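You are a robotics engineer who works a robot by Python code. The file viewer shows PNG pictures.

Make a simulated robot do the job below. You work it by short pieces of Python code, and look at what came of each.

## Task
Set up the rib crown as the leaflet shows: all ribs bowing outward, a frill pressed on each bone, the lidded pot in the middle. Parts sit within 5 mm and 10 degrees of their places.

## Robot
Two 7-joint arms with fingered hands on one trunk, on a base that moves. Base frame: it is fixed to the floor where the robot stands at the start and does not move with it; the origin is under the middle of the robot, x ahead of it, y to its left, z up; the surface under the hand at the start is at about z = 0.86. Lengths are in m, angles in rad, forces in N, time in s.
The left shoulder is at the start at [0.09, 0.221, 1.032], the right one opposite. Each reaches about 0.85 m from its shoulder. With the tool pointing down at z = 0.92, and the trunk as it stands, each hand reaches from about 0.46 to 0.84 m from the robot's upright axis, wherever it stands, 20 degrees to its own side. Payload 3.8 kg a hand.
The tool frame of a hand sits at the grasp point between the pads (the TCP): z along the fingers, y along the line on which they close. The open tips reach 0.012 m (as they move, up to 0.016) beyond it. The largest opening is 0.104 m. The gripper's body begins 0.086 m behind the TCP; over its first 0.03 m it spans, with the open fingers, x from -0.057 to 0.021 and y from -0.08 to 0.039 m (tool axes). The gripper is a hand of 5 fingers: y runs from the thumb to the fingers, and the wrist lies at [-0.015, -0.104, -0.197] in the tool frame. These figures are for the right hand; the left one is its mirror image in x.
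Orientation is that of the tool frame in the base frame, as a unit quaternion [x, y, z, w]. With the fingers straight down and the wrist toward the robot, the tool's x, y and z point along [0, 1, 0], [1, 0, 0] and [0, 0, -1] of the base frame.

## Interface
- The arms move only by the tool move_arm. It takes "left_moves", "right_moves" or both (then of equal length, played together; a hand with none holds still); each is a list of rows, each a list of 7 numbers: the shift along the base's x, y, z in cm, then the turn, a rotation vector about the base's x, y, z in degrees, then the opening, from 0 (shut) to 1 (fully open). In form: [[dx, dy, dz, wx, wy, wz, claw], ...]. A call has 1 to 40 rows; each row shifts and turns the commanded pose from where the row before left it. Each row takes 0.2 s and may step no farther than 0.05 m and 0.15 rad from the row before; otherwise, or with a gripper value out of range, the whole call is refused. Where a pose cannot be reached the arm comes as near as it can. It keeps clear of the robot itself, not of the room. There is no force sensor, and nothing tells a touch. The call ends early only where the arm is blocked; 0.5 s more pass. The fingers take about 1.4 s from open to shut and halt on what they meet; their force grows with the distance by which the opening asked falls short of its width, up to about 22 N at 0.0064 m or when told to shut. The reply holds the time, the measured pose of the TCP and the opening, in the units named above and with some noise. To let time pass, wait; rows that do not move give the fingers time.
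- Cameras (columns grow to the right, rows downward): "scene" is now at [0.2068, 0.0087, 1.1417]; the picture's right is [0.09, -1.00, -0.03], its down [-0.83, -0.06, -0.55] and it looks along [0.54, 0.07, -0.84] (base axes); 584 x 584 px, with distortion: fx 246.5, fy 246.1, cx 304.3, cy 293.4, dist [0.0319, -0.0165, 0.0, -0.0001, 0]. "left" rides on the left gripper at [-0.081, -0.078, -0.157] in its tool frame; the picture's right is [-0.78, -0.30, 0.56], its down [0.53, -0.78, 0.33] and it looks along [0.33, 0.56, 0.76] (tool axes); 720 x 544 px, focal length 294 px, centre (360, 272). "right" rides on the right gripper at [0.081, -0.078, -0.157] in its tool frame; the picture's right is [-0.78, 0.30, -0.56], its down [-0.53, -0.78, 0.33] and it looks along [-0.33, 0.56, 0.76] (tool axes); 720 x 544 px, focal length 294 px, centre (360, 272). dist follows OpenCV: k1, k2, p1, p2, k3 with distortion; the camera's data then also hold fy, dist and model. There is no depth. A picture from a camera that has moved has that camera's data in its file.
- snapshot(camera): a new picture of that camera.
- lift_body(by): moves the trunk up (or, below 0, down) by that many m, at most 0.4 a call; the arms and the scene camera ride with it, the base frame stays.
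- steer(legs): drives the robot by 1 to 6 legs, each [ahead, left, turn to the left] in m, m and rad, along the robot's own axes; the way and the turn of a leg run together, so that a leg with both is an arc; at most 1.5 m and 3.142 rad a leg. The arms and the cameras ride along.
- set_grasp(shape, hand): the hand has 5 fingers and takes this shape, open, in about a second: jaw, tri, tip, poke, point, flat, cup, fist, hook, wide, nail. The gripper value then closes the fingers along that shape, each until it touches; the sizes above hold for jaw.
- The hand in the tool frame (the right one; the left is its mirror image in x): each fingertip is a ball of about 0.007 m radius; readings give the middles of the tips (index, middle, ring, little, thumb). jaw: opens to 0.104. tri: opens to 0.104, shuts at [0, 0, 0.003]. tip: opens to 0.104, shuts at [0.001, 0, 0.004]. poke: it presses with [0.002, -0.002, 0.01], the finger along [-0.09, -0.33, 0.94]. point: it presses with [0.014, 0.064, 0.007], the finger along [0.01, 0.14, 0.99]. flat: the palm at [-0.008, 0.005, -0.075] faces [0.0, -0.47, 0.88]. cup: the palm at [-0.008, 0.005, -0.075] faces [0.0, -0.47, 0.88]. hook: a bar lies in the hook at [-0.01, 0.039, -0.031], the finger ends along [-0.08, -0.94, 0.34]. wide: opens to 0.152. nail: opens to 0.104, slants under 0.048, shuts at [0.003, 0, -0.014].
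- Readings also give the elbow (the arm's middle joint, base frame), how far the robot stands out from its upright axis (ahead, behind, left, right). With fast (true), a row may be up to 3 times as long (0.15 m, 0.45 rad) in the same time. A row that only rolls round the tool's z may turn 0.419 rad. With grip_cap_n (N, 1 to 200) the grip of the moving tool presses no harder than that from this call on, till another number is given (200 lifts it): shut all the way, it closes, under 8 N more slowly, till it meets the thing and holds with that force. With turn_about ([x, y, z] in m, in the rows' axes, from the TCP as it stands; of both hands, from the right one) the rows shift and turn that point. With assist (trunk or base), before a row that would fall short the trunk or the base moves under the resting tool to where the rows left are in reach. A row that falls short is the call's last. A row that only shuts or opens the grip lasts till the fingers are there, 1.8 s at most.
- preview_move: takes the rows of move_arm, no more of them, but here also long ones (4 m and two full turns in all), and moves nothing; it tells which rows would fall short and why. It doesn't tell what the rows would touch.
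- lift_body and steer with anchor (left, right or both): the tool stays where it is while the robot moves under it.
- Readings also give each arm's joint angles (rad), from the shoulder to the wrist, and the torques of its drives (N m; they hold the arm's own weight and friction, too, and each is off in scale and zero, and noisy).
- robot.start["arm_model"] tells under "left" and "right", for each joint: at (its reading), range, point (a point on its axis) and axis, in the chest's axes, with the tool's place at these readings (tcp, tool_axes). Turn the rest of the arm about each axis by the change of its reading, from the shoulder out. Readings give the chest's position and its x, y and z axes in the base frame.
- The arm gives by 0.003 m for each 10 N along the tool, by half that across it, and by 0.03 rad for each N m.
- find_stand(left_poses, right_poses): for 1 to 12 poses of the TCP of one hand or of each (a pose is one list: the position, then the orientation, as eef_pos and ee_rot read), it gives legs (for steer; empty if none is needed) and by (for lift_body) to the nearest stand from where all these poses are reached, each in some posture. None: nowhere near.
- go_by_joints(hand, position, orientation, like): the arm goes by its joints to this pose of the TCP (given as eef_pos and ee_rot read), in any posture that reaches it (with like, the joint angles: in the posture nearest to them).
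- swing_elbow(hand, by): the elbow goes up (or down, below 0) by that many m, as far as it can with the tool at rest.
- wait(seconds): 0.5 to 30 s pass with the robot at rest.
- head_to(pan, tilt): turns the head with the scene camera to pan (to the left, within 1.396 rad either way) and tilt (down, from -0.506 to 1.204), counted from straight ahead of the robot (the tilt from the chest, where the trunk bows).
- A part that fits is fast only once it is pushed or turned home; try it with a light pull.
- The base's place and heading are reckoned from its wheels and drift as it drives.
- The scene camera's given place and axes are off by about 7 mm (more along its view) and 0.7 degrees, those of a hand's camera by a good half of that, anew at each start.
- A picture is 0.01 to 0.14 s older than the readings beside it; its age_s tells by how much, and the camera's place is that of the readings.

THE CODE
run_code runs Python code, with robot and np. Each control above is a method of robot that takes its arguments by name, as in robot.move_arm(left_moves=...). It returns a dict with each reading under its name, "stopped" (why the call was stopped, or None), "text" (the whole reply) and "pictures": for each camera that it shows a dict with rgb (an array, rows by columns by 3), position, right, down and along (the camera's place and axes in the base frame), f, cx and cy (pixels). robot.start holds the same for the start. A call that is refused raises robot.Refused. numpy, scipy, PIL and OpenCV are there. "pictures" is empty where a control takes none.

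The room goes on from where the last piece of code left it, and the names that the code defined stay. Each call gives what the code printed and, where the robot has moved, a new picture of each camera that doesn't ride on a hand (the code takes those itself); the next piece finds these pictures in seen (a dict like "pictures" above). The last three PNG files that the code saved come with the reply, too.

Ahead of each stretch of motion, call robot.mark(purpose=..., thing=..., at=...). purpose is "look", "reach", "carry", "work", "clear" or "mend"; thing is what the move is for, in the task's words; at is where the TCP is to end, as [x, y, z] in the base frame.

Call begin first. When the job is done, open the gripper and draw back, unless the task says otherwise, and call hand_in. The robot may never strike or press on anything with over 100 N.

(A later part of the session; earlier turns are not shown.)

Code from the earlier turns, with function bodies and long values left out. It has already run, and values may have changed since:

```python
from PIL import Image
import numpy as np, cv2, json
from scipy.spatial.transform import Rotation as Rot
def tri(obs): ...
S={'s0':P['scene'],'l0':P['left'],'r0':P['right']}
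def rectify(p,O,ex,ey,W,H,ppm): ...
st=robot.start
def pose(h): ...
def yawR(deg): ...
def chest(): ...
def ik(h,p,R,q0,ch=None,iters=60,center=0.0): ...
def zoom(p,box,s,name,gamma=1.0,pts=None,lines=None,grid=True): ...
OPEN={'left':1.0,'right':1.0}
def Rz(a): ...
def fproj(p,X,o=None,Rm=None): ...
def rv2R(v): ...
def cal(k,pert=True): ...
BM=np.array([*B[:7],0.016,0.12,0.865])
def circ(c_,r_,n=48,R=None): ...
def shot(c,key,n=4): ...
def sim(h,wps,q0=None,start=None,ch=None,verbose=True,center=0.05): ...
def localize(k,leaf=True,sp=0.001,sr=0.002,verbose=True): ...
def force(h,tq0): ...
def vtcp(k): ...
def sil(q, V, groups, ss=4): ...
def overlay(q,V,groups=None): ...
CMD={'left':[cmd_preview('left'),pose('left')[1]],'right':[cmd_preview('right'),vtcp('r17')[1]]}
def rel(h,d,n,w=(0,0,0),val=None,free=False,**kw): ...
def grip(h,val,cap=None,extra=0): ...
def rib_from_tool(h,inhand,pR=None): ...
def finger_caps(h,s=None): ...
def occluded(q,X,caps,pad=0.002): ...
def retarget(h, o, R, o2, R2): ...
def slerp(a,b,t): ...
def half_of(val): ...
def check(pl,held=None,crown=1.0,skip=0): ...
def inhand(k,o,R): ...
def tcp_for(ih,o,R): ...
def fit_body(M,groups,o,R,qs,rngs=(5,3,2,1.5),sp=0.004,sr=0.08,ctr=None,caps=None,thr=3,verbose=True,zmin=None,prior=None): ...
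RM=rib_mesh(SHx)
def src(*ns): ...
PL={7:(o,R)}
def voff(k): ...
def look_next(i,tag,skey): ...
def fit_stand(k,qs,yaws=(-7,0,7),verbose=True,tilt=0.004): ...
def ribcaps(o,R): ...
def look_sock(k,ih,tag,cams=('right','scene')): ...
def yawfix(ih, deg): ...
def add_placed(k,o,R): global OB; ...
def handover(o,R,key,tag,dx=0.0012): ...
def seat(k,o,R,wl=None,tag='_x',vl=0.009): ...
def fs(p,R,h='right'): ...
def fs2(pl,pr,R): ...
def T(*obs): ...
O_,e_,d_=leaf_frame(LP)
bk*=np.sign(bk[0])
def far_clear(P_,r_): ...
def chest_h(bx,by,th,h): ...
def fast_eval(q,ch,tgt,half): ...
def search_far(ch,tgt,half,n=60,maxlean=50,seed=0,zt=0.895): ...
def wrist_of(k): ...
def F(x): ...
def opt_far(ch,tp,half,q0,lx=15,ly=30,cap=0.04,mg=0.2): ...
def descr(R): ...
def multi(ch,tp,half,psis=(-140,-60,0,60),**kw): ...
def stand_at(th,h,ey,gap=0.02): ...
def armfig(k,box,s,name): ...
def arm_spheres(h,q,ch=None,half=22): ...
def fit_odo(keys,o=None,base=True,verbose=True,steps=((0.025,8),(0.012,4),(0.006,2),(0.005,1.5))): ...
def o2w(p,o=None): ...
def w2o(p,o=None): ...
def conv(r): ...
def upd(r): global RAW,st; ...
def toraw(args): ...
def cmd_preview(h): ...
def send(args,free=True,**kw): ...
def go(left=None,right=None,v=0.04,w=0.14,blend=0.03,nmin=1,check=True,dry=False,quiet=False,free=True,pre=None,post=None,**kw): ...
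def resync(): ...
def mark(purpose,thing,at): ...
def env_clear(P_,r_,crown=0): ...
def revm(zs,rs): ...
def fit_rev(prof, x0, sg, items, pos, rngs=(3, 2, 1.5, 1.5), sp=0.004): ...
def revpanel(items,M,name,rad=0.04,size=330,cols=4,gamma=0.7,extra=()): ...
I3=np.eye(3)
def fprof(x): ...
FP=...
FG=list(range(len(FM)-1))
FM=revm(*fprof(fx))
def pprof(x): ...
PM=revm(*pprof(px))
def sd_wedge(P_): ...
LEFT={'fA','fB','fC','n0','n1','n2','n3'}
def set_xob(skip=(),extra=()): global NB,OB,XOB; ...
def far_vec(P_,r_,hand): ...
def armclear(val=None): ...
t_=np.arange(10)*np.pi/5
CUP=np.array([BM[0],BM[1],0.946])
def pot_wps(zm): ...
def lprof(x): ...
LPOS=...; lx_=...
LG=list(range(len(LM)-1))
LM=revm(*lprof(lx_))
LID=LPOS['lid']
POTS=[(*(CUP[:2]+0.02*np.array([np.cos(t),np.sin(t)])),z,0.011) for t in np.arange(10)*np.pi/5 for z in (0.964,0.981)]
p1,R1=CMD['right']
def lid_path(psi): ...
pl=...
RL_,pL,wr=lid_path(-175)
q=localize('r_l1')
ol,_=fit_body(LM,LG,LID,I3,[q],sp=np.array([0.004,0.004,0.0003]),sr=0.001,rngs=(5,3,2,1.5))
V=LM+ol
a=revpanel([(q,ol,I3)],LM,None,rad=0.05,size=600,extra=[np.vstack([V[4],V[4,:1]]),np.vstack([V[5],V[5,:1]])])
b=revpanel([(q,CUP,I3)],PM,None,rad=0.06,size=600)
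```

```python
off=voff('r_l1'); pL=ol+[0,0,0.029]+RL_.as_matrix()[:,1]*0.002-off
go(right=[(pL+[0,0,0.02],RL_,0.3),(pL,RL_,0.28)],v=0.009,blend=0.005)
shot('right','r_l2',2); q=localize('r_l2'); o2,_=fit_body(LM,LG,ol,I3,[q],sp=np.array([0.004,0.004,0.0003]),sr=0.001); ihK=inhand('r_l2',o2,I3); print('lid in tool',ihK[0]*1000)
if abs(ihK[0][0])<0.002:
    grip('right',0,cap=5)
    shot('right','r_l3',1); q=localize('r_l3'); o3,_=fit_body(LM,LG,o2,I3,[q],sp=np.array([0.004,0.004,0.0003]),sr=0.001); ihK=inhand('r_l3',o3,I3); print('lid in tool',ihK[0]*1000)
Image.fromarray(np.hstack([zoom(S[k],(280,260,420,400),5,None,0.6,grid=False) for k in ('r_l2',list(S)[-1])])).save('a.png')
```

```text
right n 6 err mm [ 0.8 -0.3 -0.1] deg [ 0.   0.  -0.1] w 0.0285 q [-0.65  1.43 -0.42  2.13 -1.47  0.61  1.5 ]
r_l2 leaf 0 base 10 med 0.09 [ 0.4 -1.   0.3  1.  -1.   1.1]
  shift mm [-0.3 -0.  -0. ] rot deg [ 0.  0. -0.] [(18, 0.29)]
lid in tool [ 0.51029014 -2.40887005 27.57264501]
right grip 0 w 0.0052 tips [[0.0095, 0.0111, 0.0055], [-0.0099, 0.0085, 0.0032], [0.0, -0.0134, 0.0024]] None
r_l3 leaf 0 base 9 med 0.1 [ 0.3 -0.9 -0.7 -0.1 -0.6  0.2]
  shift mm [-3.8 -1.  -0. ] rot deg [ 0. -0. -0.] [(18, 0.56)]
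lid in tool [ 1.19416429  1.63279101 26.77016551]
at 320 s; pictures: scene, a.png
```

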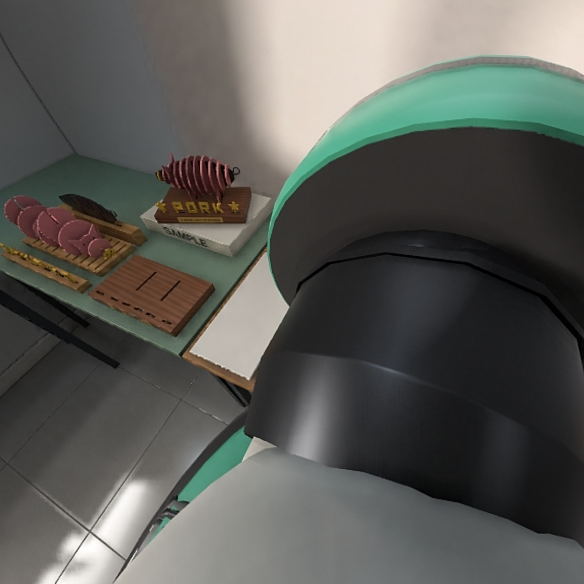

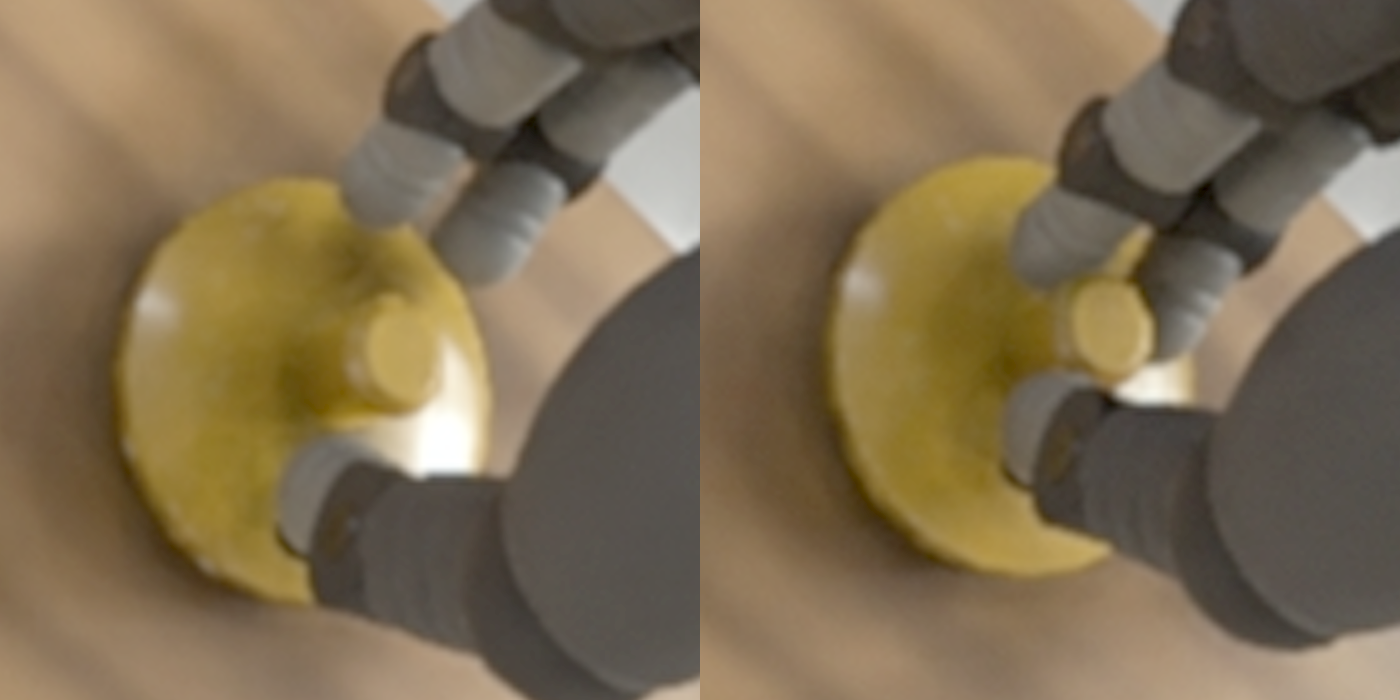

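```python
mark('carry','lid',CUP+[0,0,0.065])
rel('right',[0.003,0,0.03],3,free=True)
shot('right','r_l4',1); q=localize('r_l4',verbose=False); o,R=rib_from_tool('right',ihK,vtcp('r_l4'))
o,R=fit_body(LM,LG,o,R,[q],sp=np.array([0.003,0.003,0.0005]),sr=np.array([0.03,0.03,0.001]),ctr=[0,0,0.02]); print(inhand('r_l4',o,R)[0]*1000,st['right_fingertips'])
V=LM@R.T+o; zoom(q,(280,260,420,400),5,'a.png',0.6,grid=False,lines=sil(q,V,LG)[3]+[fproj(q,np.vstack([V[-1],V[-1,:1]]))]);
```

```text
right moved mm [ 3.3  0.7 30.7] deg [ 0.  -0.2  0. ] w 0.0058 None
  shift mm [-1.2 -1.7 -0.1] rot deg [10.8  0.7 -0. ] [(20, 0.35)]
[-0.99400801  2.87178302 26.47011962] [[0.0089, 0.0107, 0.0046], [-0.0099, 0.0085, 0.0032], [-0.0251, -0.0051, -0.0629], [-0.0368, -0.0065, -0.0686], [0.0001, -0.0123, 0.0032]]
at 322 s; pictures: scene, a.png
```

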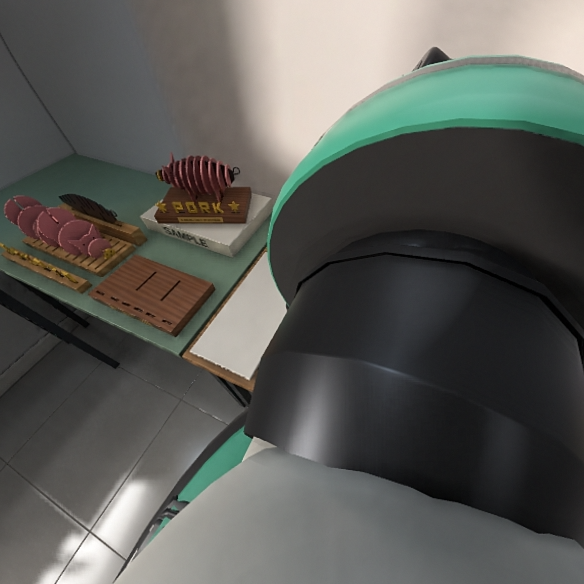

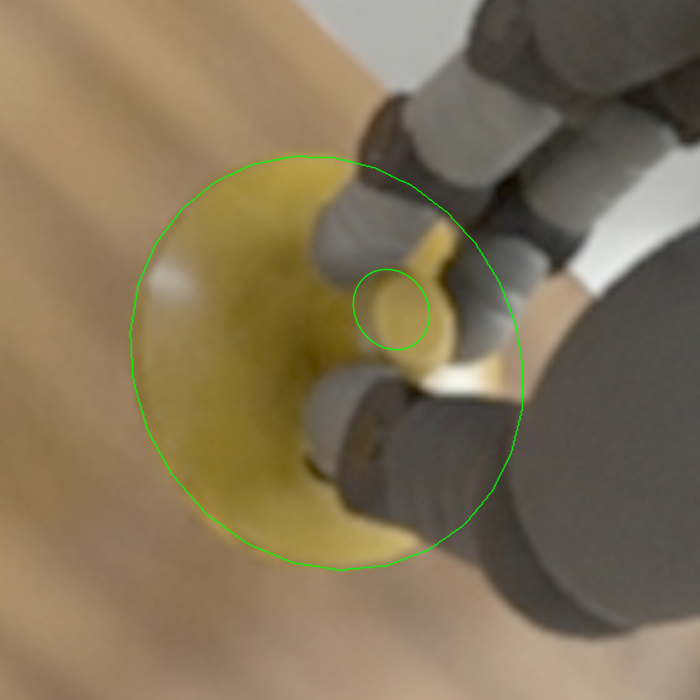

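```python
ihK=(np.array([0.0006,0.001,0.0275]),ihK[1]); LS=(np.vstack([np.c_[0.023*np.cos(t_),0.023*np.sin(t_),0*t_+0.007],[[0,0,0.007]]]),np.full(11,0.008))
p1,R1=CMD['right']; LT=CUP+[0,0,0.0375]; pC,RC=tcp_for(ihK,LT,Rz(-33).as_matrix())
wr=[(np.array([0.30,0.075,0.955]),R1,0),(np.array([0.38,0.055,1.025]),slerp(R1,RC,0.2),0),(np.array([0.41,-0.03,1.056]),slerp(R1,RC,0.55),0),(pC+[0.008,0.015,0.044],RC,0),(pC+[0,0,0.032],RC,0)]
pl=go(right=wr,dry=True,v=0.022,w=0.1,blend=0.015); w=check(pl,held={'right':ihK,'shape':LS},crown=0)
assert min(v[0] for v in w.values())>0.012
go(right=wr,v=0.022,w=0.1,blend=0.015); armclear()
shot('right','r_l5',2); q=localize('r_l5'); o,R=rib_from_tool('right',ihK,vtcp('r_l5')); print((o-LT)*1000,st['right_fingertips'])
V=LM@R.T+o; zoom(q,(250,250,420,420),5,'a.png',0.6,grid=False,lines=sil(q,V,LG)[3]+[fproj(q,np.vstack([V[-1],V[-1,:1]])),(fproj(q,circ(CUP+[0,0,0.0445],0.027)),(255,0,255)),(fproj(q,circ([*BM[:2],0.954],0.029)),(255,0,255))]);
```

```text
PREVIEW 18 every row is in reach
  clear {'r:table': (0.029, 1), 'r:parts': (0.023, 18)} n 18
right n 18 err mm [-1.   0.3  0.2] deg [-0.1  0.4  0. ] w 0.0028 q [ 0.38  2.42 -2.09  2.28 -0.04  0.72  0.02]
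  arm clear {'parts': 0.035} elbow [ 0.427 -0.143  1.568] q [ 0.38  2.42 -2.09  2.28 -0.04  0.72  0.02]
r_l5 leaf 1 base 33 med 0.17 [ 0.5  0.1 -1.4 -1.8 -1.8  1.7]
[ 0.61559491 -0.79333368 32.41835843] [[0.0096, 0.0115, 0.005], [-0.0087, 0.01, 0.0041], [-0.0255, -0.0051, -0.0647], [-0.0369, -0.0067, -0.0691], [0.0, -0.0112, 0.0042]]
at 326 s; pictures: scene, a.png
```

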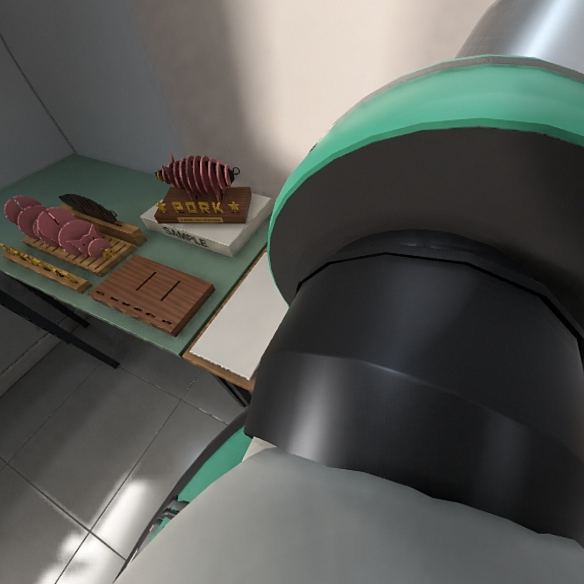

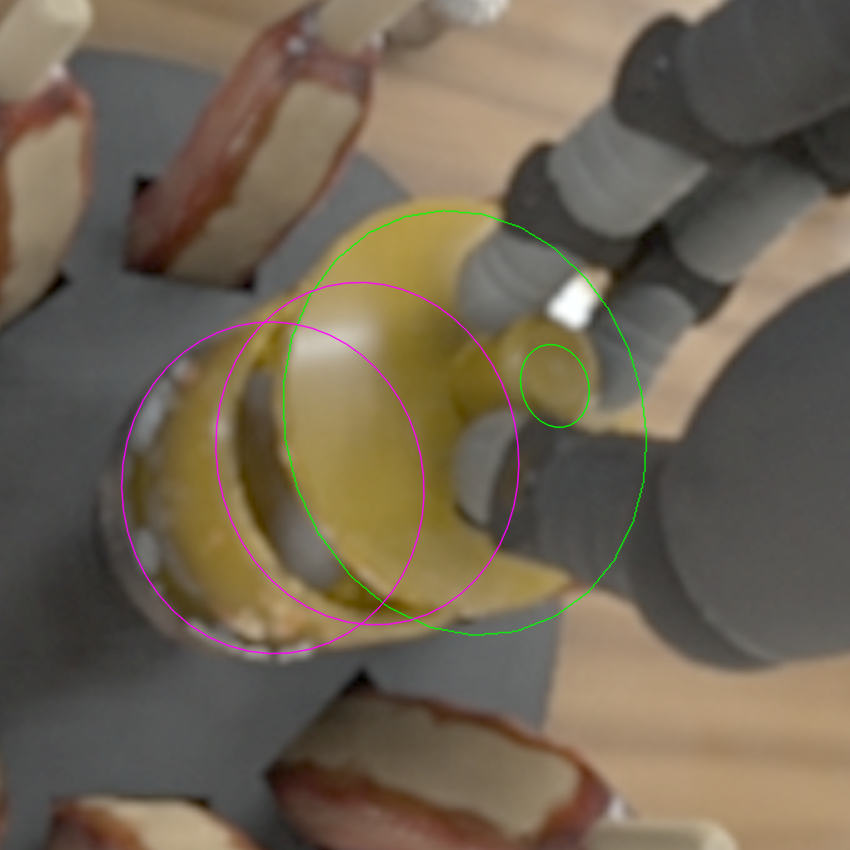

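```python
ihK=(np.array([0.0018,0.0027,0.0275]),ihK[1]); o,R=rib_from_tool('right',ihK,vtcp('r_l5')); M_=pose('right')[1].as_matrix()
LT=np.r_[CUP[:2],0.985]+M_@[0.0004,0.0008,0]
wp=[(*retarget('right',o,R,LT+[0,0,h_],R),0) for h_ in (0.014,0.003)]
go(right=wp,v=0.008,blend=0.003,free=False,check=False); tq0=np.array(st['right_joint torques']); shot('right','r_l6',1)
rel('right',[0,0,-0.004],1); print('force',force('right',tq0).round(1)); shot('right','r_l7',1)
mark('clear','lid',pose('right')[0])
grip('right',0.28); shot('right','r_l8',3)
ims=[]
for k in ('r_l6','r_l7','r_l8'):
    q=localize(k,verbose=False); V=LM+np.r_[CUP[:2],0.985]; ims.append(zoom(q,(270,265,410,405),3.5,None,0.6,grid=False,lines=sil(q,V,LG)[3]+[fproj(q,np.vstack([V[-1],V[-1,:1]])),(fproj(q,circ([*BM[:2],0.954],0.029)),(255,0,255))]))
Image.fromarray(np.hstack(ims)).save('a.png')
```

```text
right n 5 err mm [ 0.9  1.7 -0.3] deg [ 0.  -0.2  0.1] w 0.0049 q [ 0.44  2.32 -2.14  2.23 -0.02  0.65  0.01]
right moved mm [-2.6 -0.1 -2.5] deg [-0.1  0.1 -0. ] w 0.0057 None
force [ 0.7 -0.5  5.6]
right grip 0.28 w 0.0296 tips [[0.0095, 0.0222, 0.0035], [-0.0094, 0.0219, 0.0036], [-0.0005, -0.0225, 0.0031]] None
at 329 s; pictures: scene, a.png
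```

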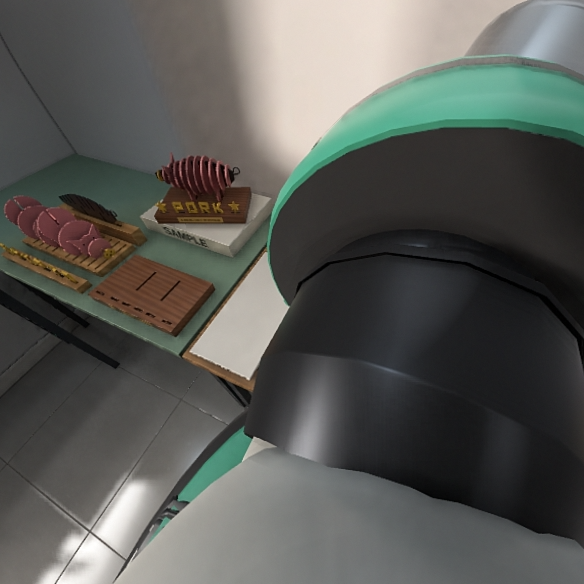

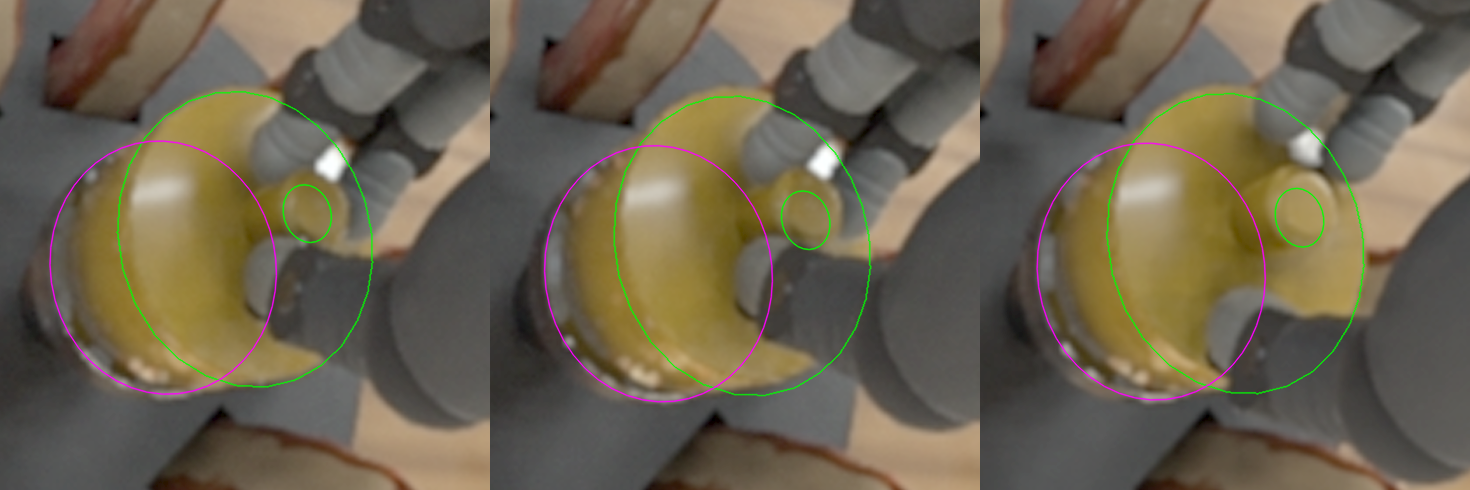

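```python
LIDS=[(*(CUP[:2]+0.023*np.array([np.cos(t),np.sin(t)])),0.992,0.008) for t in np.arange(12)*np.pi/6]+[(*CUP[:2],1.005,0.009)]
for nm in ('fB','fC'):
    o_,_=fit_body(FM,FG,FP[nm],I3,[cal('r_f2'),cal('r_f1'),cal('r_f3')],sp=np.array([0.004,0.004,0.0003]),sr=0.001,rngs=(3,2,1.5)); FP[nm]=o_
ch=chest(); GR={}
for nm in ('fA','fB','fC'):
    set_xob(skip=('lid',nm),extra=POTS+LIDS)
    for lx,ly in ((2,4),(4,10),(8,15),(4,22)):
        rs=multi(ch,np.r_[FP[nm][:2],0.8985],half_of(0.38),psis=(-100,-60,-15),lx=lx,ly=ly); r=rs[0]; GR[nm,lx,ly]=r
        print(nm,lx,ly,round(r[0],3),descr(r[2]),r[1].round(1),'| 2nd',round(rs[1][0],3),descr(rs[1][2]))
```

```text
shift mm [ 0.2 -0.   0. ] rot deg [-0.  0. -0.] [(46, 0.63), (37, 0.21), (50, 0.36)]
  shift mm [ 0.  -0.4 -0. ] rot deg [-0. -0. -0.] [(40, 0.54), (38, 0.3), (37, 0.34)]
fA 2 4 0.007 psi -96 ly(x) -4 lx(y) -1 [ 0.6  1.3 -2.1  0.5 -0.8  1.1 -1. ] | 2nd 0.007 psi -96 ly(x) -3 lx(y) -2
fA 4 10 0.011 psi -96 ly(x) -4 lx(y) -4 [ 0.6  1.3 -2.1  0.6 -0.7  1.1 -1.1] | 2nd 0.011 psi -96 ly(x) -4 lx(y) -4
fA 8 15 0.015 psi -96 ly(x) -4 lx(y) -8 [ 0.6  1.4 -2.1  0.6 -0.7  1.1 -1.1] | 2nd 0.015 psi -96 ly(x) -4 lx(y) -8
fA 4 22 0.011 psi -96 ly(x) -4 lx(y) -4 [ 0.6  1.3 -2.1  0.6 -0.7  1.1 -1.1] | 2nd 0.011 psi -96 ly(x) -4 lx(y) -4
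fB 2 4 0.01 psi -64 ly(x) -4 lx(y) -2 [-0.5  1.4 -1.1  0.6 -0.8  0.6 -1.6] | 2nd 0.01 psi -64 ly(x) -3 lx(y) -2
fB 4 10 0.013 psi -62 ly(x) -4 lx(y) -4 [-0.6  1.4 -1.1  0.5 -0.7  0.6 -1.7] | 2nd 0.013 psi -62 ly(x) -4 lx(y) -4
fB 8 15 0.017 psi -55 ly(x) -4 lx(y) -8 [-0.7  1.3 -1.   0.5 -0.5  0.6 -2. ] | 2nd 0.017 psi -55 ly(x) -4 lx(y) -8
fB 4 22 0.013 psi -62 ly(x) -4 lx(y) -4 [-0.6  1.4 -1.1  0.5 -0.7  0.6 -1.7] | 2nd 0.013 psi -62 ly(x) -4 lx(y) -4
fC 2 4 -0.002 psi -52 ly(x) -3 lx(y) -1 [-0.8  1.2 -0.9  0.4 -0.6  0.4 -2.1] | 2nd -0.002 psi -52 ly(x) -3 lx(y) -1
fC 4 10 -0.001 psi -46 ly(x) -4 lx(y) -3 [-0.8  1.2 -0.9  0.4 -0.3  0.4 -2.4] | 2nd -0.001 psi -47 ly(x) -3 lx(y) -3
fC 8 15 0.003 psi -16 ly(x) 15 lx(y) 8 [-0.8  1.  -1.2  0.4 -1.3 -0.6 -1.4] | 2nd -0.001 psi -42 ly(x) -5 lx(y) -4
fC 4 22 0.002 psi -26 ly(x) 22 lx(y) 4 [-0.8  1.  -1.5  0.4 -1.1 -0.6 -1.1] | 2nd -0.001 psi -46 ly(x) -4 lx(y) -3
at 329 s; pictures: none, as the robot has not moved
```

```python
def psi_of(R): M_=R.as_matrix(); return np.degrees(np.arctan2(M_[1,1],M_[0,1]))
def far_out(nm,Rg,psi0,up=0.045,val=0.38):
    p1,R1=CMD['right']; P_=np.r_[FP[nm][:2],0.8985]; psi1=psi_of(Rg); d=psi1-psi0; ex=(Rz(d)*R1).inv()*Rg
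    Rm=lambda t:Rz(d*t)*R1*Rot.from_rotvec(ex.as_rotvec()*t); ym=lambda t:p1[1]+(P_[1]-p1[1])*t
    return [(p1+[0,0,up],R1,OPEN['right']),(np.array([max(0.49,p1[0]+0.04),ym(0.2),1.125]),Rm(0.12),val),(np.array([0.59,ym(0.5),1.17]),Rm(0.48),val),(np.array([0.69,ym(0.85),1.17]),Rm(0.88),val),
            (np.r_[P_[:2],1.12]-bk*0.018,Rg,val),(np.r_[P_[:2],1.02]-bk*0.012,Rg,val),(np.r_[P_[:2],0.95]-bk*0.002,Rg,val)]
set_xob(skip=('lid','fA'),extra=POTS+LIDS); Rg=Rot.from_matrix(GR['fA',4,10][2]); wr=far_out('fA',Rg,-208)
pl=go(right=wr+[(np.r_[FP['fA'][:2],0.8985],Rg,0.38)],dry=True,v=0.03,blend=0.02); w=check(pl,crown=0)
```

```text
PREVIEW 28 every row is in reach
  clear {'r:table': (0.01, 28), 'r:leaflet': (0.01, 28), 'r:parts': (0.008, 1), 'r:wedge': (0.055, 28), 'r:wall': (0.016, 28)} n 28
at 329 s; pictures: scene
```

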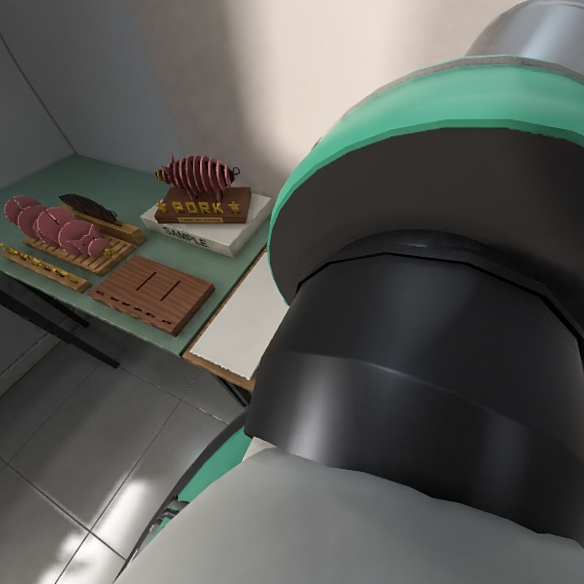

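```python
mark('reach','frill 1 behind the leaflet',np.r_[FP['fA'][:2],0.8985])
go(right=wr,v=0.03,blend=0.02); armclear()
def look_frill(nm,key,h='right'):
    shot(h,key,3); q=localize(key,verbose=False) if nm[0]!='f' else cal(key)
    o_,_=fit_body(FM,FG,FP[nm],I3,[q],sp=np.array([0.004,0.004,0.0003]),sr=0.001,rngs=(5,3,2,1.5)); revpanel([(q,o_,I3)],FM,'a.png',rad=0.05,size=500); return o_
of=look_frill('fA','r_A1'); print(of,voff('r_A1')*1000)
tp=np.r_[of[:2],0.8985]-voff('r_A1')+Rg.as_matrix()[:,1]*0.002
q_=np.array(st['right_joint angles']); qn,e=ik('right',tp,Rg,q_); print(qn.round(2),{k:round(v,3) for k,v in env_clear(*arm_spheres('right',qn,None,30)).items() if v<0.08})
```

```text
right n 26 err mm [-0.5  1.7 -1.3] deg [0.1 0.4 0. ] w 0.0389 q [ 0.06  1.59 -1.28  0.84 -1.06  1.17 -0.93]
  arm clear {'table': 0.06, 'leaflet': 0.039, 'wall': 0.018} elbow [ 0.517 -0.053  1.361] q [ 0.06  1.59 -1.28  0.84 -1.06  1.17 -0.93]
  shift mm [0.4 1.4 0. ] rot deg [ 0.  0. -0.] [(46, 0.28)]
[ 0.76110203 -0.09862969  0.85991636] [1.78982136 0.47865938 0.57261736]
[ 0.1   1.37 -1.25  0.58 -1.13  1.18 -0.98] {'table': 0.009, 'leaflet': 0.01, 'wedge': 0.055, 'wall': 0.018}
at 335 s; pictures: scene, a.png
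```

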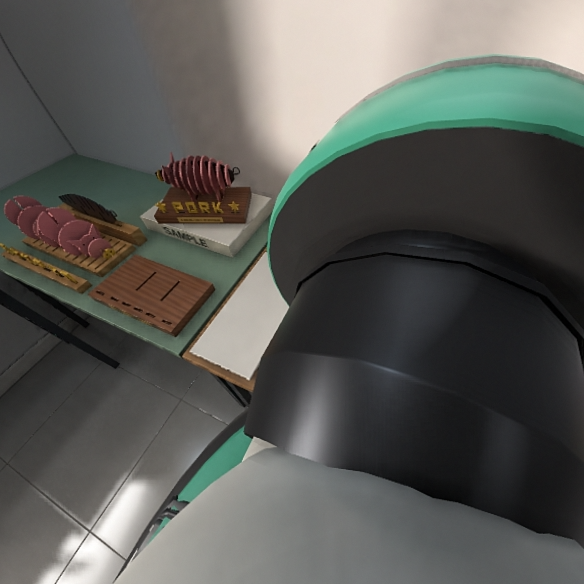

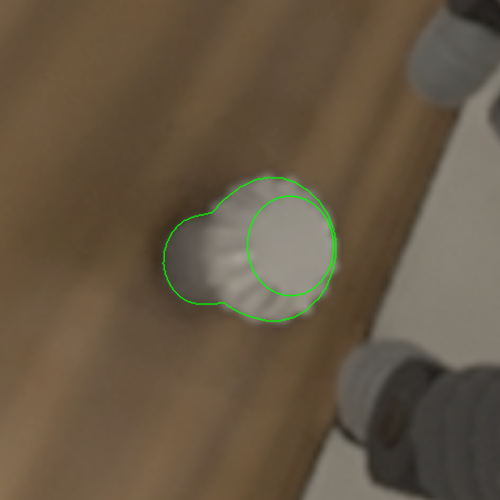

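```python
HC=np.array([0,0,0.0305])
def frill_tcp(of,Rg,h='right'): return of+HC-Rg.apply([0,-0.001,0.008])
def fit_held(key,o,R,sp=0.003,sr=0.06,sz=0.0008):
    q=cal(key); return fit_body(FM,FG,o,R,[q],sp=np.array([sp,sp,sz]),sr=np.array([sr,sr,0.001]),ctr=HC,rngs=(3,2,1.5,1.5))
def fzoom(key,o,R,extra=(),box=(300,275,400,375),s=6):
    q=cal(key); V=FM@R.T+o; return zoom(q,box,s,None,0.6,grid=False,lines=sil(q,V,FG)[3]+[fproj(q,np.vstack([V[-1],V[-1,:1]]))]+list(extra))
tp=frill_tcp(of,Rg)-voff('r_A1')
go(right=[(tp+[0,0,0.025],Rg,0.38),(tp,Rg,0.38)],v=0.01,blend=0.005); armclear()
shot('right','r_A2',2); o2,_=fit_body(FM,FG,of,I3,[cal('r_A2')],sp=np.array([0.004,0.004,0.0003]),sr=0.001); print('head in tool',inhand('r_A2',o2+HC,I3)[0]*1000)
grip('right',0,cap=8)
shot('right','r_A3',2); o3,R3=fit_held('r_A3',o2,I3); ihF=inhand('r_A3',o3,R3); print('head in tool',(ihF[0]+ihF[1]@HC)*1000)
Image.fromarray(np.hstack([fzoom('r_A2',o2,I3),fzoom('r_A3',o3,R3)])).save('a.png')
```

```text
right n 7 err mm [-0.4  0.7 -0.1] deg [0.1 0.3 0. ] w 0.0389 q [ 0.11  1.36 -1.26  0.56 -1.13  1.19 -0.99]
  arm clear {'table': 0.009, 'leaflet': 0.009, 'wedge': 0.055, 'wall': 0.017} elbow [ 0.505 -0.044  1.296] q [ 0.11  1.36 -1.26  0.56 -1.13  1.19 -0.99]
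  shift mm [ 0.7 -0.1  0. ] rot deg [-0.  0. -0.] [(50, 0.28)]
head in tool [ 0.97012784 -0.98764502  7.43462555]
right grip 0 w 0.0212 tips [[0.0094, 0.0162, 0.0037], [-0.0088, 0.0173, 0.0041], [0.0003, -0.0195, 0.0035]] None
  shift mm [-1.2 -2.3  0.3] rot deg [ 4.1 -1.7 -0. ] [(32, 0.24)]
head in tool [-0.1112771   1.42737073  7.23614095]
at 338 s; pictures: scene, a.png
```

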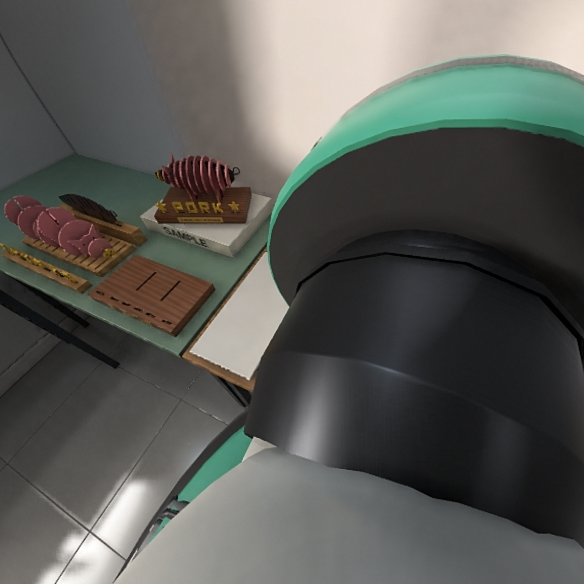

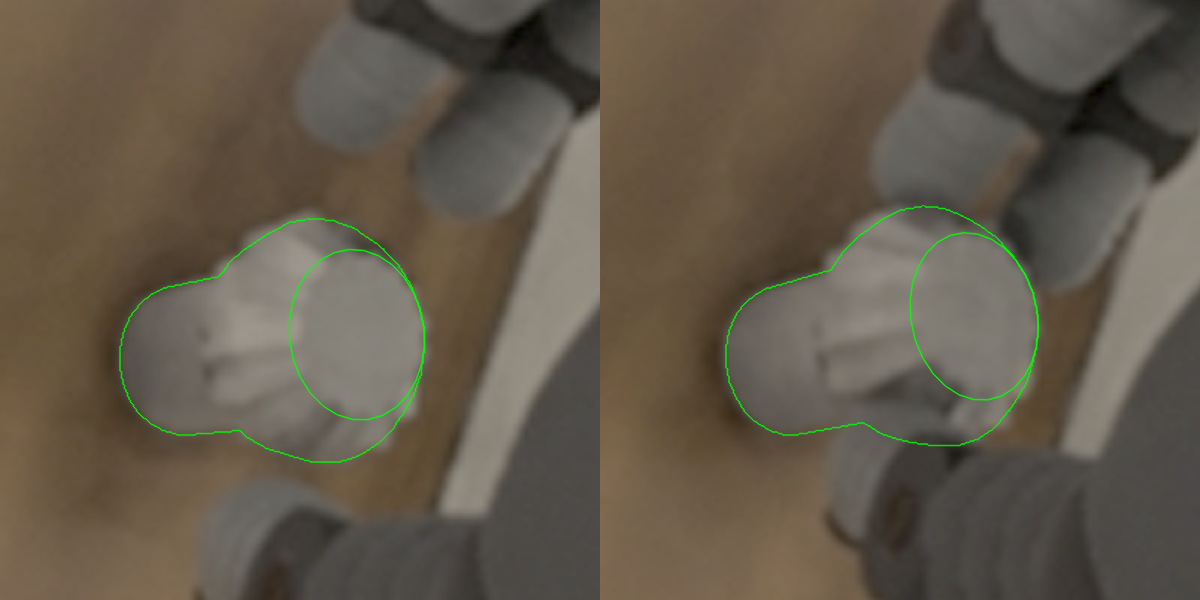

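```python
FS=(np.array([[0,0,0.008],[0,0,0.018],[0,0,0.029]]),np.array([0.011,0.011,0.0145]))
def bone_top(k): o,R=PL[k]; return o+R@[0.0217,0,0.1287]
def frill_pose(ih,mouth,psi,ax=(0,0,1)):
    # tool pose that holds the frill with its axis along ax, mouth at the given point, hand yaw psi
    R0_=yawR(psi); a=R0_.apply(ih[1][:,2]); ax=np.array(ax,float); v=np.cross(a,ax); Rt=Rot.from_rotvec(v/max(np.linalg.norm(v),1e-9)*np.arccos(np.clip(a@ax,-1,1)))*R0_
    return np.array(mouth)-Rt.apply(ih[0]),Rt
def far_back(ih,k,psi,h_=0.02):
    p1,R1=CMD['right']; pC,RC=frill_pose(ih,bone_top(k)+[0,0,h_],psi); d=psi-psi_of(R1); ex=(Rz(d)*R1).inv()*RC
    Rm=lambda t:Rz(d*t)*R1*Rot.from_rotvec(ex.as_rotvec()*t); ym=lambda t:p1[1]+(pC[1]-p1[1])*t
    return [(p1+[0,0,0.05],R1,0),(p1+[0,0,0.13]-bk*0.01,R1,0),(np.r_[p1[:2],1.16]-bk*0.02,R1,0),(np.array([0.69,ym(0.2),1.19]),Rm(0.12),0),(np.array([0.60,ym(0.55),1.18]),Rm(0.52),0),(np.array([0.51,ym(0.85),1.125]),Rm(0.9),0),(pC+[0.005,0,0.03],RC,0),(pC,RC,0)]
LEFT.discard('fA'); set_xob(skip=('lid',),extra=POTS+LIDS)
wr=far_back(ihF,7,-188); pl=go(right=wr,dry=True,v=0.028,blend=0.02); w=check(pl,held={'right':ihF,'shape':FS},crown=0,skip=1)
assert min(v[0] for v in w.values())>0.008
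mark('carry','frill 1',wr[-1][0])
go(right=wr,v=0.028,blend=0.02); armclear()
shot('right','r_A4',2); q=localize('r_A4'); o,R=rib_from_tool('right',ihF,vtcp('r_A4')); o,R=fit_held('r_A4',o,R); print(st['right_fingertips'])
Image.fromarray(fzoom('r_A4',o,R,extra=[(c,(255,0,255)) for c in overlay(q,RM@PL[7][1].T+PL[7][0])],box=(250,265,400,415),s=6)).save('a.png'); Image.fromarray(q['rgb']).save('b.png')
print('mouth-bone mm',((o-bone_top(7))*1000).round(1),'tilt',np.degrees(R[:2,2]).round(1))
```

```text
PREVIEW 25 every row is in reach
  clear {'r:table': (0.03, 2), 'r:leaflet': (0.019, 5), 'r:parts': (0.017, 25), 'r:wall': (0.017, 2)} n 25
right n 25 err mm [ 0.7 -2.   0.6] deg [-0.1  0.2  0.1] w 0.0198 q [ 0.32  2.37 -1.96  2.02 -0.15  0.96 -0.16]
  arm clear {'parts': 0.044} elbow [ 0.438 -0.123  1.558] q [ 0.32  2.37 -1.96  2.02 -0.15  0.96 -0.16]
r_A4 leaf 10 base 52 med 0.16 [-0.5  0.2  0.6  1.2  2.4  1.4]
  shift mm [-0.5 -0.8  0. ] rot deg [-0.1  1.  -0. ] [(36, 0.31)]
[[0.0094, 0.0162, 0.0037], [-0.0089, 0.0173, 0.0036], [-0.0257, -0.0055, -0.0647], [-0.0374, -0.005, -0.07], [0.0004, -0.0186, 0.0032]]
mouth-bone mm [ 0.5 -4.3 20.8] tilt [1.2 0.4]
at 344 s; pictures: scene, a.png, b.png
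```

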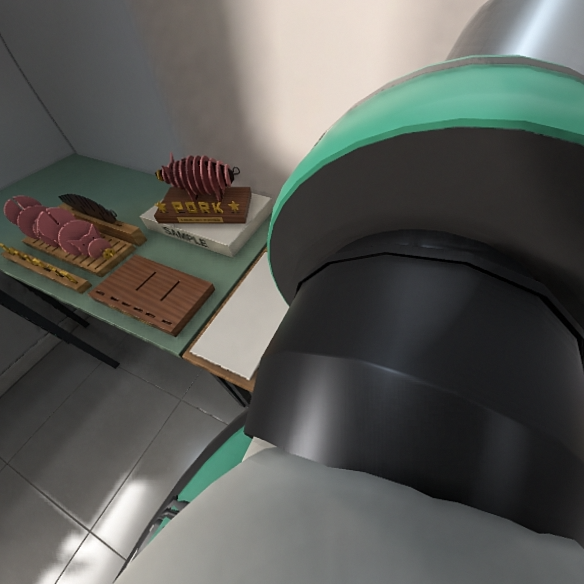

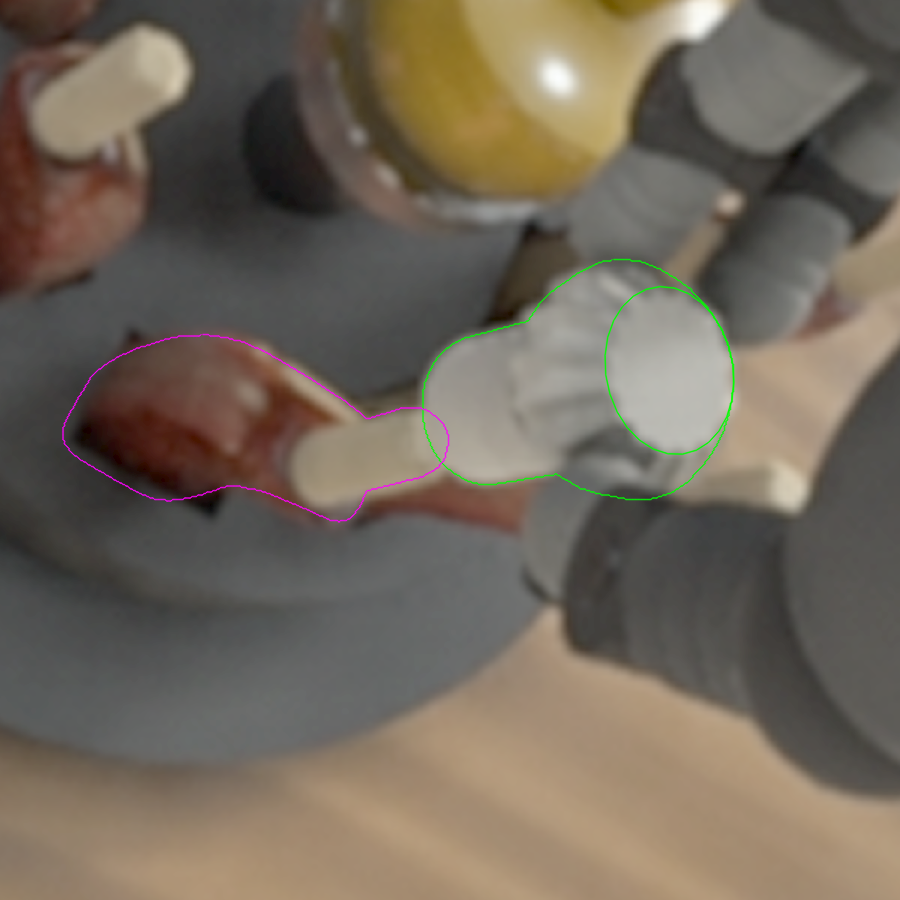

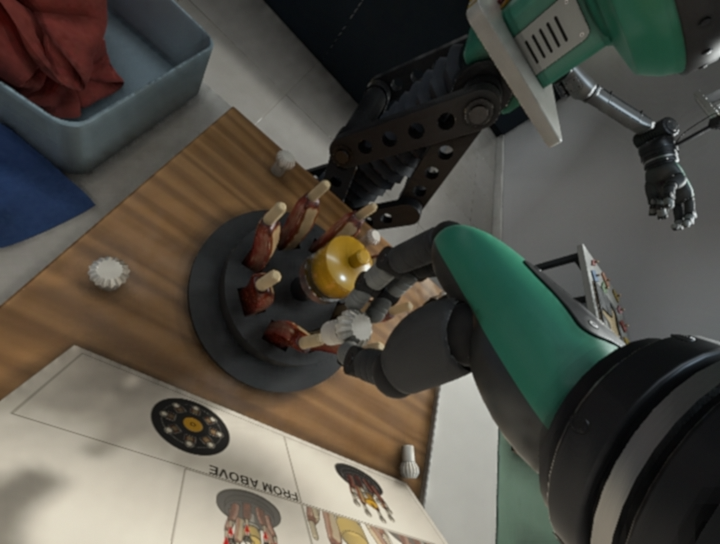

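```python
BMESH=RM[29:].copy(); BG=list(range(len(BMESH)-1)); print(BMESH[:,:,2].mean(1).round(4),np.linalg.norm(BMESH[:,0,:2]-BMESH.mean(1)[:,:2],axis=1).round(4))
def frill_caps(o,R): return [(o+R@[0,0,0.005],o+R@[0,0,0.02],0.0095),(o+R@[0,0,0.028],o+R@[0,0,0.029],0.014)]
def fit_bone(k,keys,held=None):
    qs=[cal(x) for x in keys]; o,R=PL[k]; cp=finger_caps('left',qs[0]['st'])+finger_caps('right',qs[0]['st'])+(frill_caps(*held) if held else [])
    return fit_body(BMESH,BG,o,R,qs,sp=np.array([0.003,0.003,0.0002]),sr=np.array([0.005,0.005,0.001]),caps=cp,rngs=(4,3,2,1.5,1.5))
ob_,Rb_=fit_bone(7,['r_A4'],(o,R)); bt=ob_+Rb_@[0.0217,0,0.1287]; print(bt,bone_top(7))
for k_ in ('r_l5','r_c1p','r_t1','r_all8' if 'r_all8' in S else 'r_c3p'):
    try: a_,b_=fit_bone(7,[k_]); print(k_,a_+b_@[0.0217,0,0.1287])
    except Exception as e: print(k_,e)
a=fzoom('r_A4',o,R,extra=[(c,(255,0,255)) for c in sil(cal('r_A4'),BMESH@Rb_.T+ob_,BG)[3]],box=(280,285,380,385),s=6)
X,res=tri([(cal('l_p1'),429,121),(cal('s_h5'),218,252)]); print('lying mouth',X,res)
b=zoom(S['l_p1'],(398,90,448,140),12,None,0.8,grid=False); Image.fromarray(np.hstack([a,b])).save('a.png')
```

```text
[0.0998 0.1034 0.1069 0.1105 0.114  0.1176 0.1212 0.1247 0.1267 0.1287] [0.0047 0.0047 0.0047 0.0047 0.0047 0.0047 0.0047 0.0047 0.0044 0.0034]
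  shift mm [1. 0. 0.] rot deg [-0.  0. -0.] [(30, 0.33)]
[ 0.45429054 -0.14073674  0.99875024] [ 0.45326958 -0.14075887  0.9987459 ]
  shift mm [0.5 0.5 0. ] rot deg [-3.1  0.   0. ] [(52, 0.52)]
r_l5 [ 0.45373283 -0.13956534  0.99875736]
  shift mm [0.  0.4 0. ] rot deg [-0.1  0.1  0. ] [(51, 0.52)]
r_c1p [ 0.45331539 -0.14033445  0.99876969]
  shift mm [ 2.6 -0.1  0. ] rot deg [ 0. -0.  0.] [(21, 0.6)]
r_t1 [ 0.45582877 -0.14089369  0.99874675]
  shift mm [-0.4  0.1  0. ] rot deg [ 0. -0. -0.] [(29, 0.15)]
r_all8 [ 0.4528725  -0.14064007  0.99875005]
lying mouth [0.51079943 0.11784334 0.86479153] [array([-0.3, -0.3]), array([0. , 0.2])]
at 344 s; pictures: a.png
```

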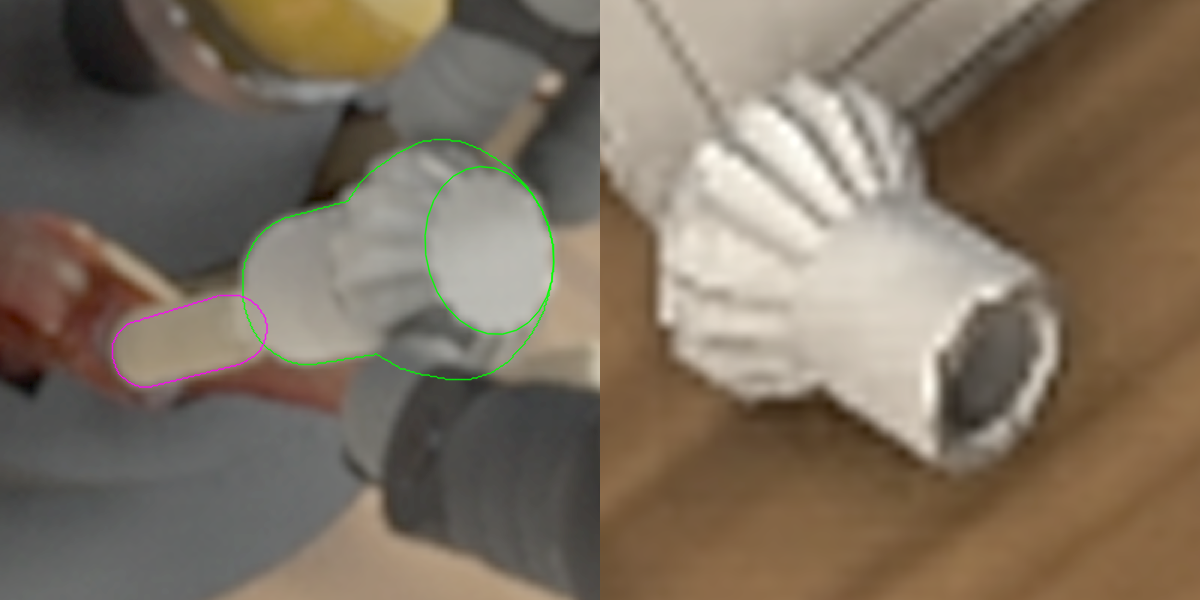

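```python
def frill_to(o,R,mouth,ax=(0,0,1)):
    a=R[:,2]; v=np.cross(a,ax); dR=rv2R(v/max(np.linalg.norm(v),1e-9)*np.arcsin(min(1,np.linalg.norm(v)))); return retarget('right',o,R,np.array(mouth),dR@R)
ihF=inhand('r_A4',o,R); axk=PL[7][1][:,2]*0.5+np.array([0,0,0.5])
wp=[(*frill_to(o,R,bt+[0,0,h_]),0) for h_ in (0.008,-0.012)]
mark('work','frill 1 pressed on its bone',wp[-1][0]+[0,0,-0.012])
go(right=wp,v=0.006,w=0.05,blend=0.003,free=False,check=False)
def frill_state(key,bt,fit=True):
    shot('right',key,1); localize(key,verbose=False); o,R=rib_from_tool('right',ihF,vtcp(key)); s_=''
    if fit:
        o2,R2=fit_body(FM,FG,o,R,[cal(key)],sp=0.002,sr=np.array([0.05,0.05,0.001]),ctr=HC,rngs=(2,1.5),verbose=False); s_=' fitted '+str(((o2-bt)*1000).round(1))+str(np.degrees(R2[:2,2]).round(1))
    print('  mouth-bone',((o-bt)*1000).round(1),s_,'w',st['right_grip_width']); return o,R
o,R=frill_state('r_A5',bt); tq0=np.array(st['right_joint torques']); ims=[fzoom('r_A5',o,R,box=(280,285,380,385),s=4.5)]
for i in range(6):
    rel('right',[0,0,-0.003],1); F_=force('right',tq0); print('  force',F_.round(1),'cmd-meas z',round((CMD['right'][0]-pose('right')[0])[2]*1000,1))
    if F_[2]>5: break
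o,R=frill_state('r_A6',bt); ims.append(fzoom('r_A6',o,R,box=(280,285,380,385),s=4.5)); ims.append(zoom(S['r_A6'],(280,285,380,385),4.5,None,0.6,grid=False)); Image.fromarray(np.hstack(ims)).save('a.png')
```

```text
right n 7 err mm [-0.9 -0.9  0.3] deg [0.2 0.1 0.1] w 0.0207 q [ 0.37  2.28 -2.    1.99 -0.13  0.87 -0.18]
  mouth-bone [ -0.1   0.8 -12.5]  fitted [  1.2  -0.3 -11. ][-1.2  1.3] w 0.0207
right moved mm [ 1.5 -0.6 -1.3] deg [0. 0. 0.] w 0.0207 None
  force [-0.1  0.   0.6] cmd-meas z -2.0
right moved mm [-0.8 -0.1 -3.7] deg [0. 0. 0.] w 0.0207 None
  force [-0.4 -0.1  0.7] cmd-meas z -1.3
right moved mm [ 0.1  0.9 -1.3] deg [0. 0. 0.] w 0.0218 None
  force [ 0.4 -0.   7. ] cmd-meas z -3.0
  mouth-bone [ -0.5   0.7 -19.1]  fitted [  0.3  -0.5 -16.5][-0.3  1.4] w 0.0218
at 347 s; pictures: scene, a.png
```

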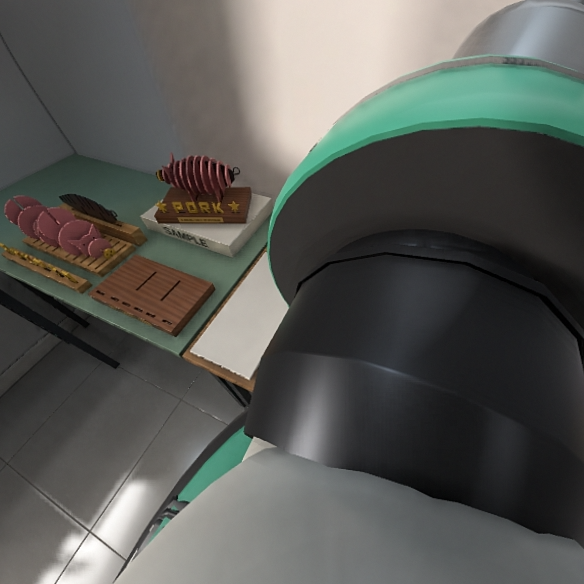

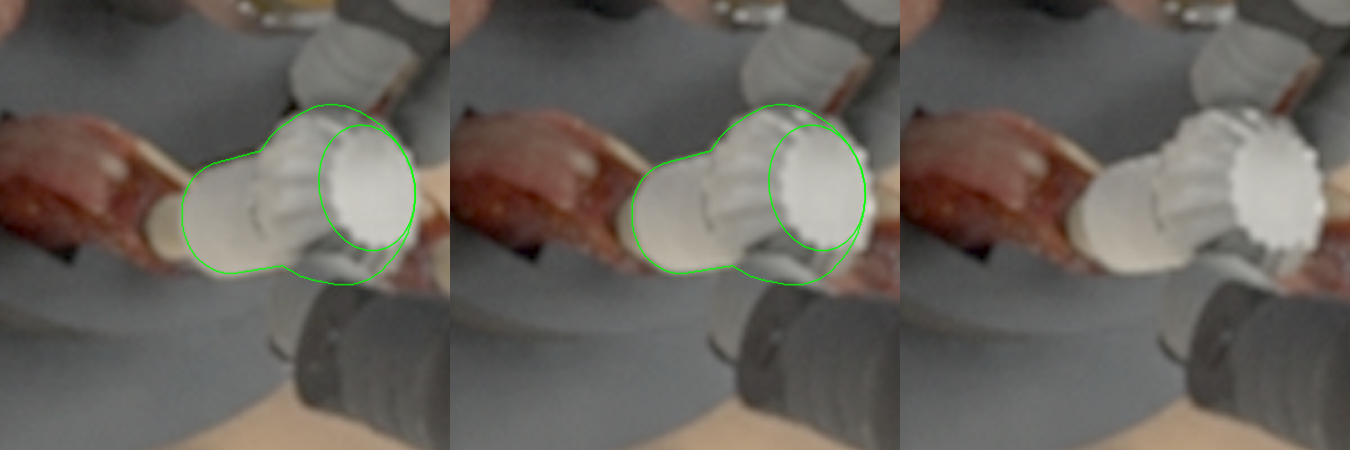

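```python
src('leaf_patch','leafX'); best=[]
ctr=O_+e_*0.105+d_*0.045
for k in S:
    qq=cal(k); d=ctr-qq['position']; z=d@qq['along']; uv=fproj(qq,ctr); h_,w_=qq['rgb'].shape[:2]
    if z>0.05 and 50<uv[0]<w_-50 and 50<uv[1]<h_-50 and 'st' in qq and 'left_fingertips' in qq['st'] and d@np.cross(e_,d_)*np.sign(np.cross(e_,d_)[0])>0:
        if occluded(qq,ctr[None],finger_caps('left',qq['st'])+finger_caps('right',qq['st']),pad=0.03)[0]: continue
        a=np.linalg.norm(fproj(qq,ctr+d_*0.01)-uv); best.append((a*(1.3 if qq['cam']=='left' else 1),k))
best.sort(reverse=True); print(best[:8]); ims=[]
for _,k in best[:6]:
    qq=cal(k); ims.append(rectify(qq,ctr-e_*0.055+d_*0.045,e_,-d_,0.11,0.09,4200))
ims=[(255*(im/255.)**0.8).astype(np.uint8) for im in ims]
Image.fromarray(np.vstack([np.hstack(ims[:3]),np.hstack(ims[3:6])])).save('a.png')
```

```text
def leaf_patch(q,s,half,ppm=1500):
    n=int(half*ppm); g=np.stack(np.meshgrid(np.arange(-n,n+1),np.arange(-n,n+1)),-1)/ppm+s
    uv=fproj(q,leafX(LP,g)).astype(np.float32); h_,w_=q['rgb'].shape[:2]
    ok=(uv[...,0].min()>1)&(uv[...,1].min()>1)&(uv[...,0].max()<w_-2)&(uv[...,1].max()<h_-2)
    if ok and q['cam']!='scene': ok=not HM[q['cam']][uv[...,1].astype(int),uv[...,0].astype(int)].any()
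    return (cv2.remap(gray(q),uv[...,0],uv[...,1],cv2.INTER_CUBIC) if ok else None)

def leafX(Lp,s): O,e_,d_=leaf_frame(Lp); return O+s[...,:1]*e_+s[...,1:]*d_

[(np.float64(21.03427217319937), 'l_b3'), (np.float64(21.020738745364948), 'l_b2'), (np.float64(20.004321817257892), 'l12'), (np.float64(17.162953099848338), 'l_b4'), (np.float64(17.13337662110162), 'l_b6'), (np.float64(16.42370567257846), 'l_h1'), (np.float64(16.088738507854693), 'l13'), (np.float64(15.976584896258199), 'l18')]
at 347 s; pictures: a.png
```

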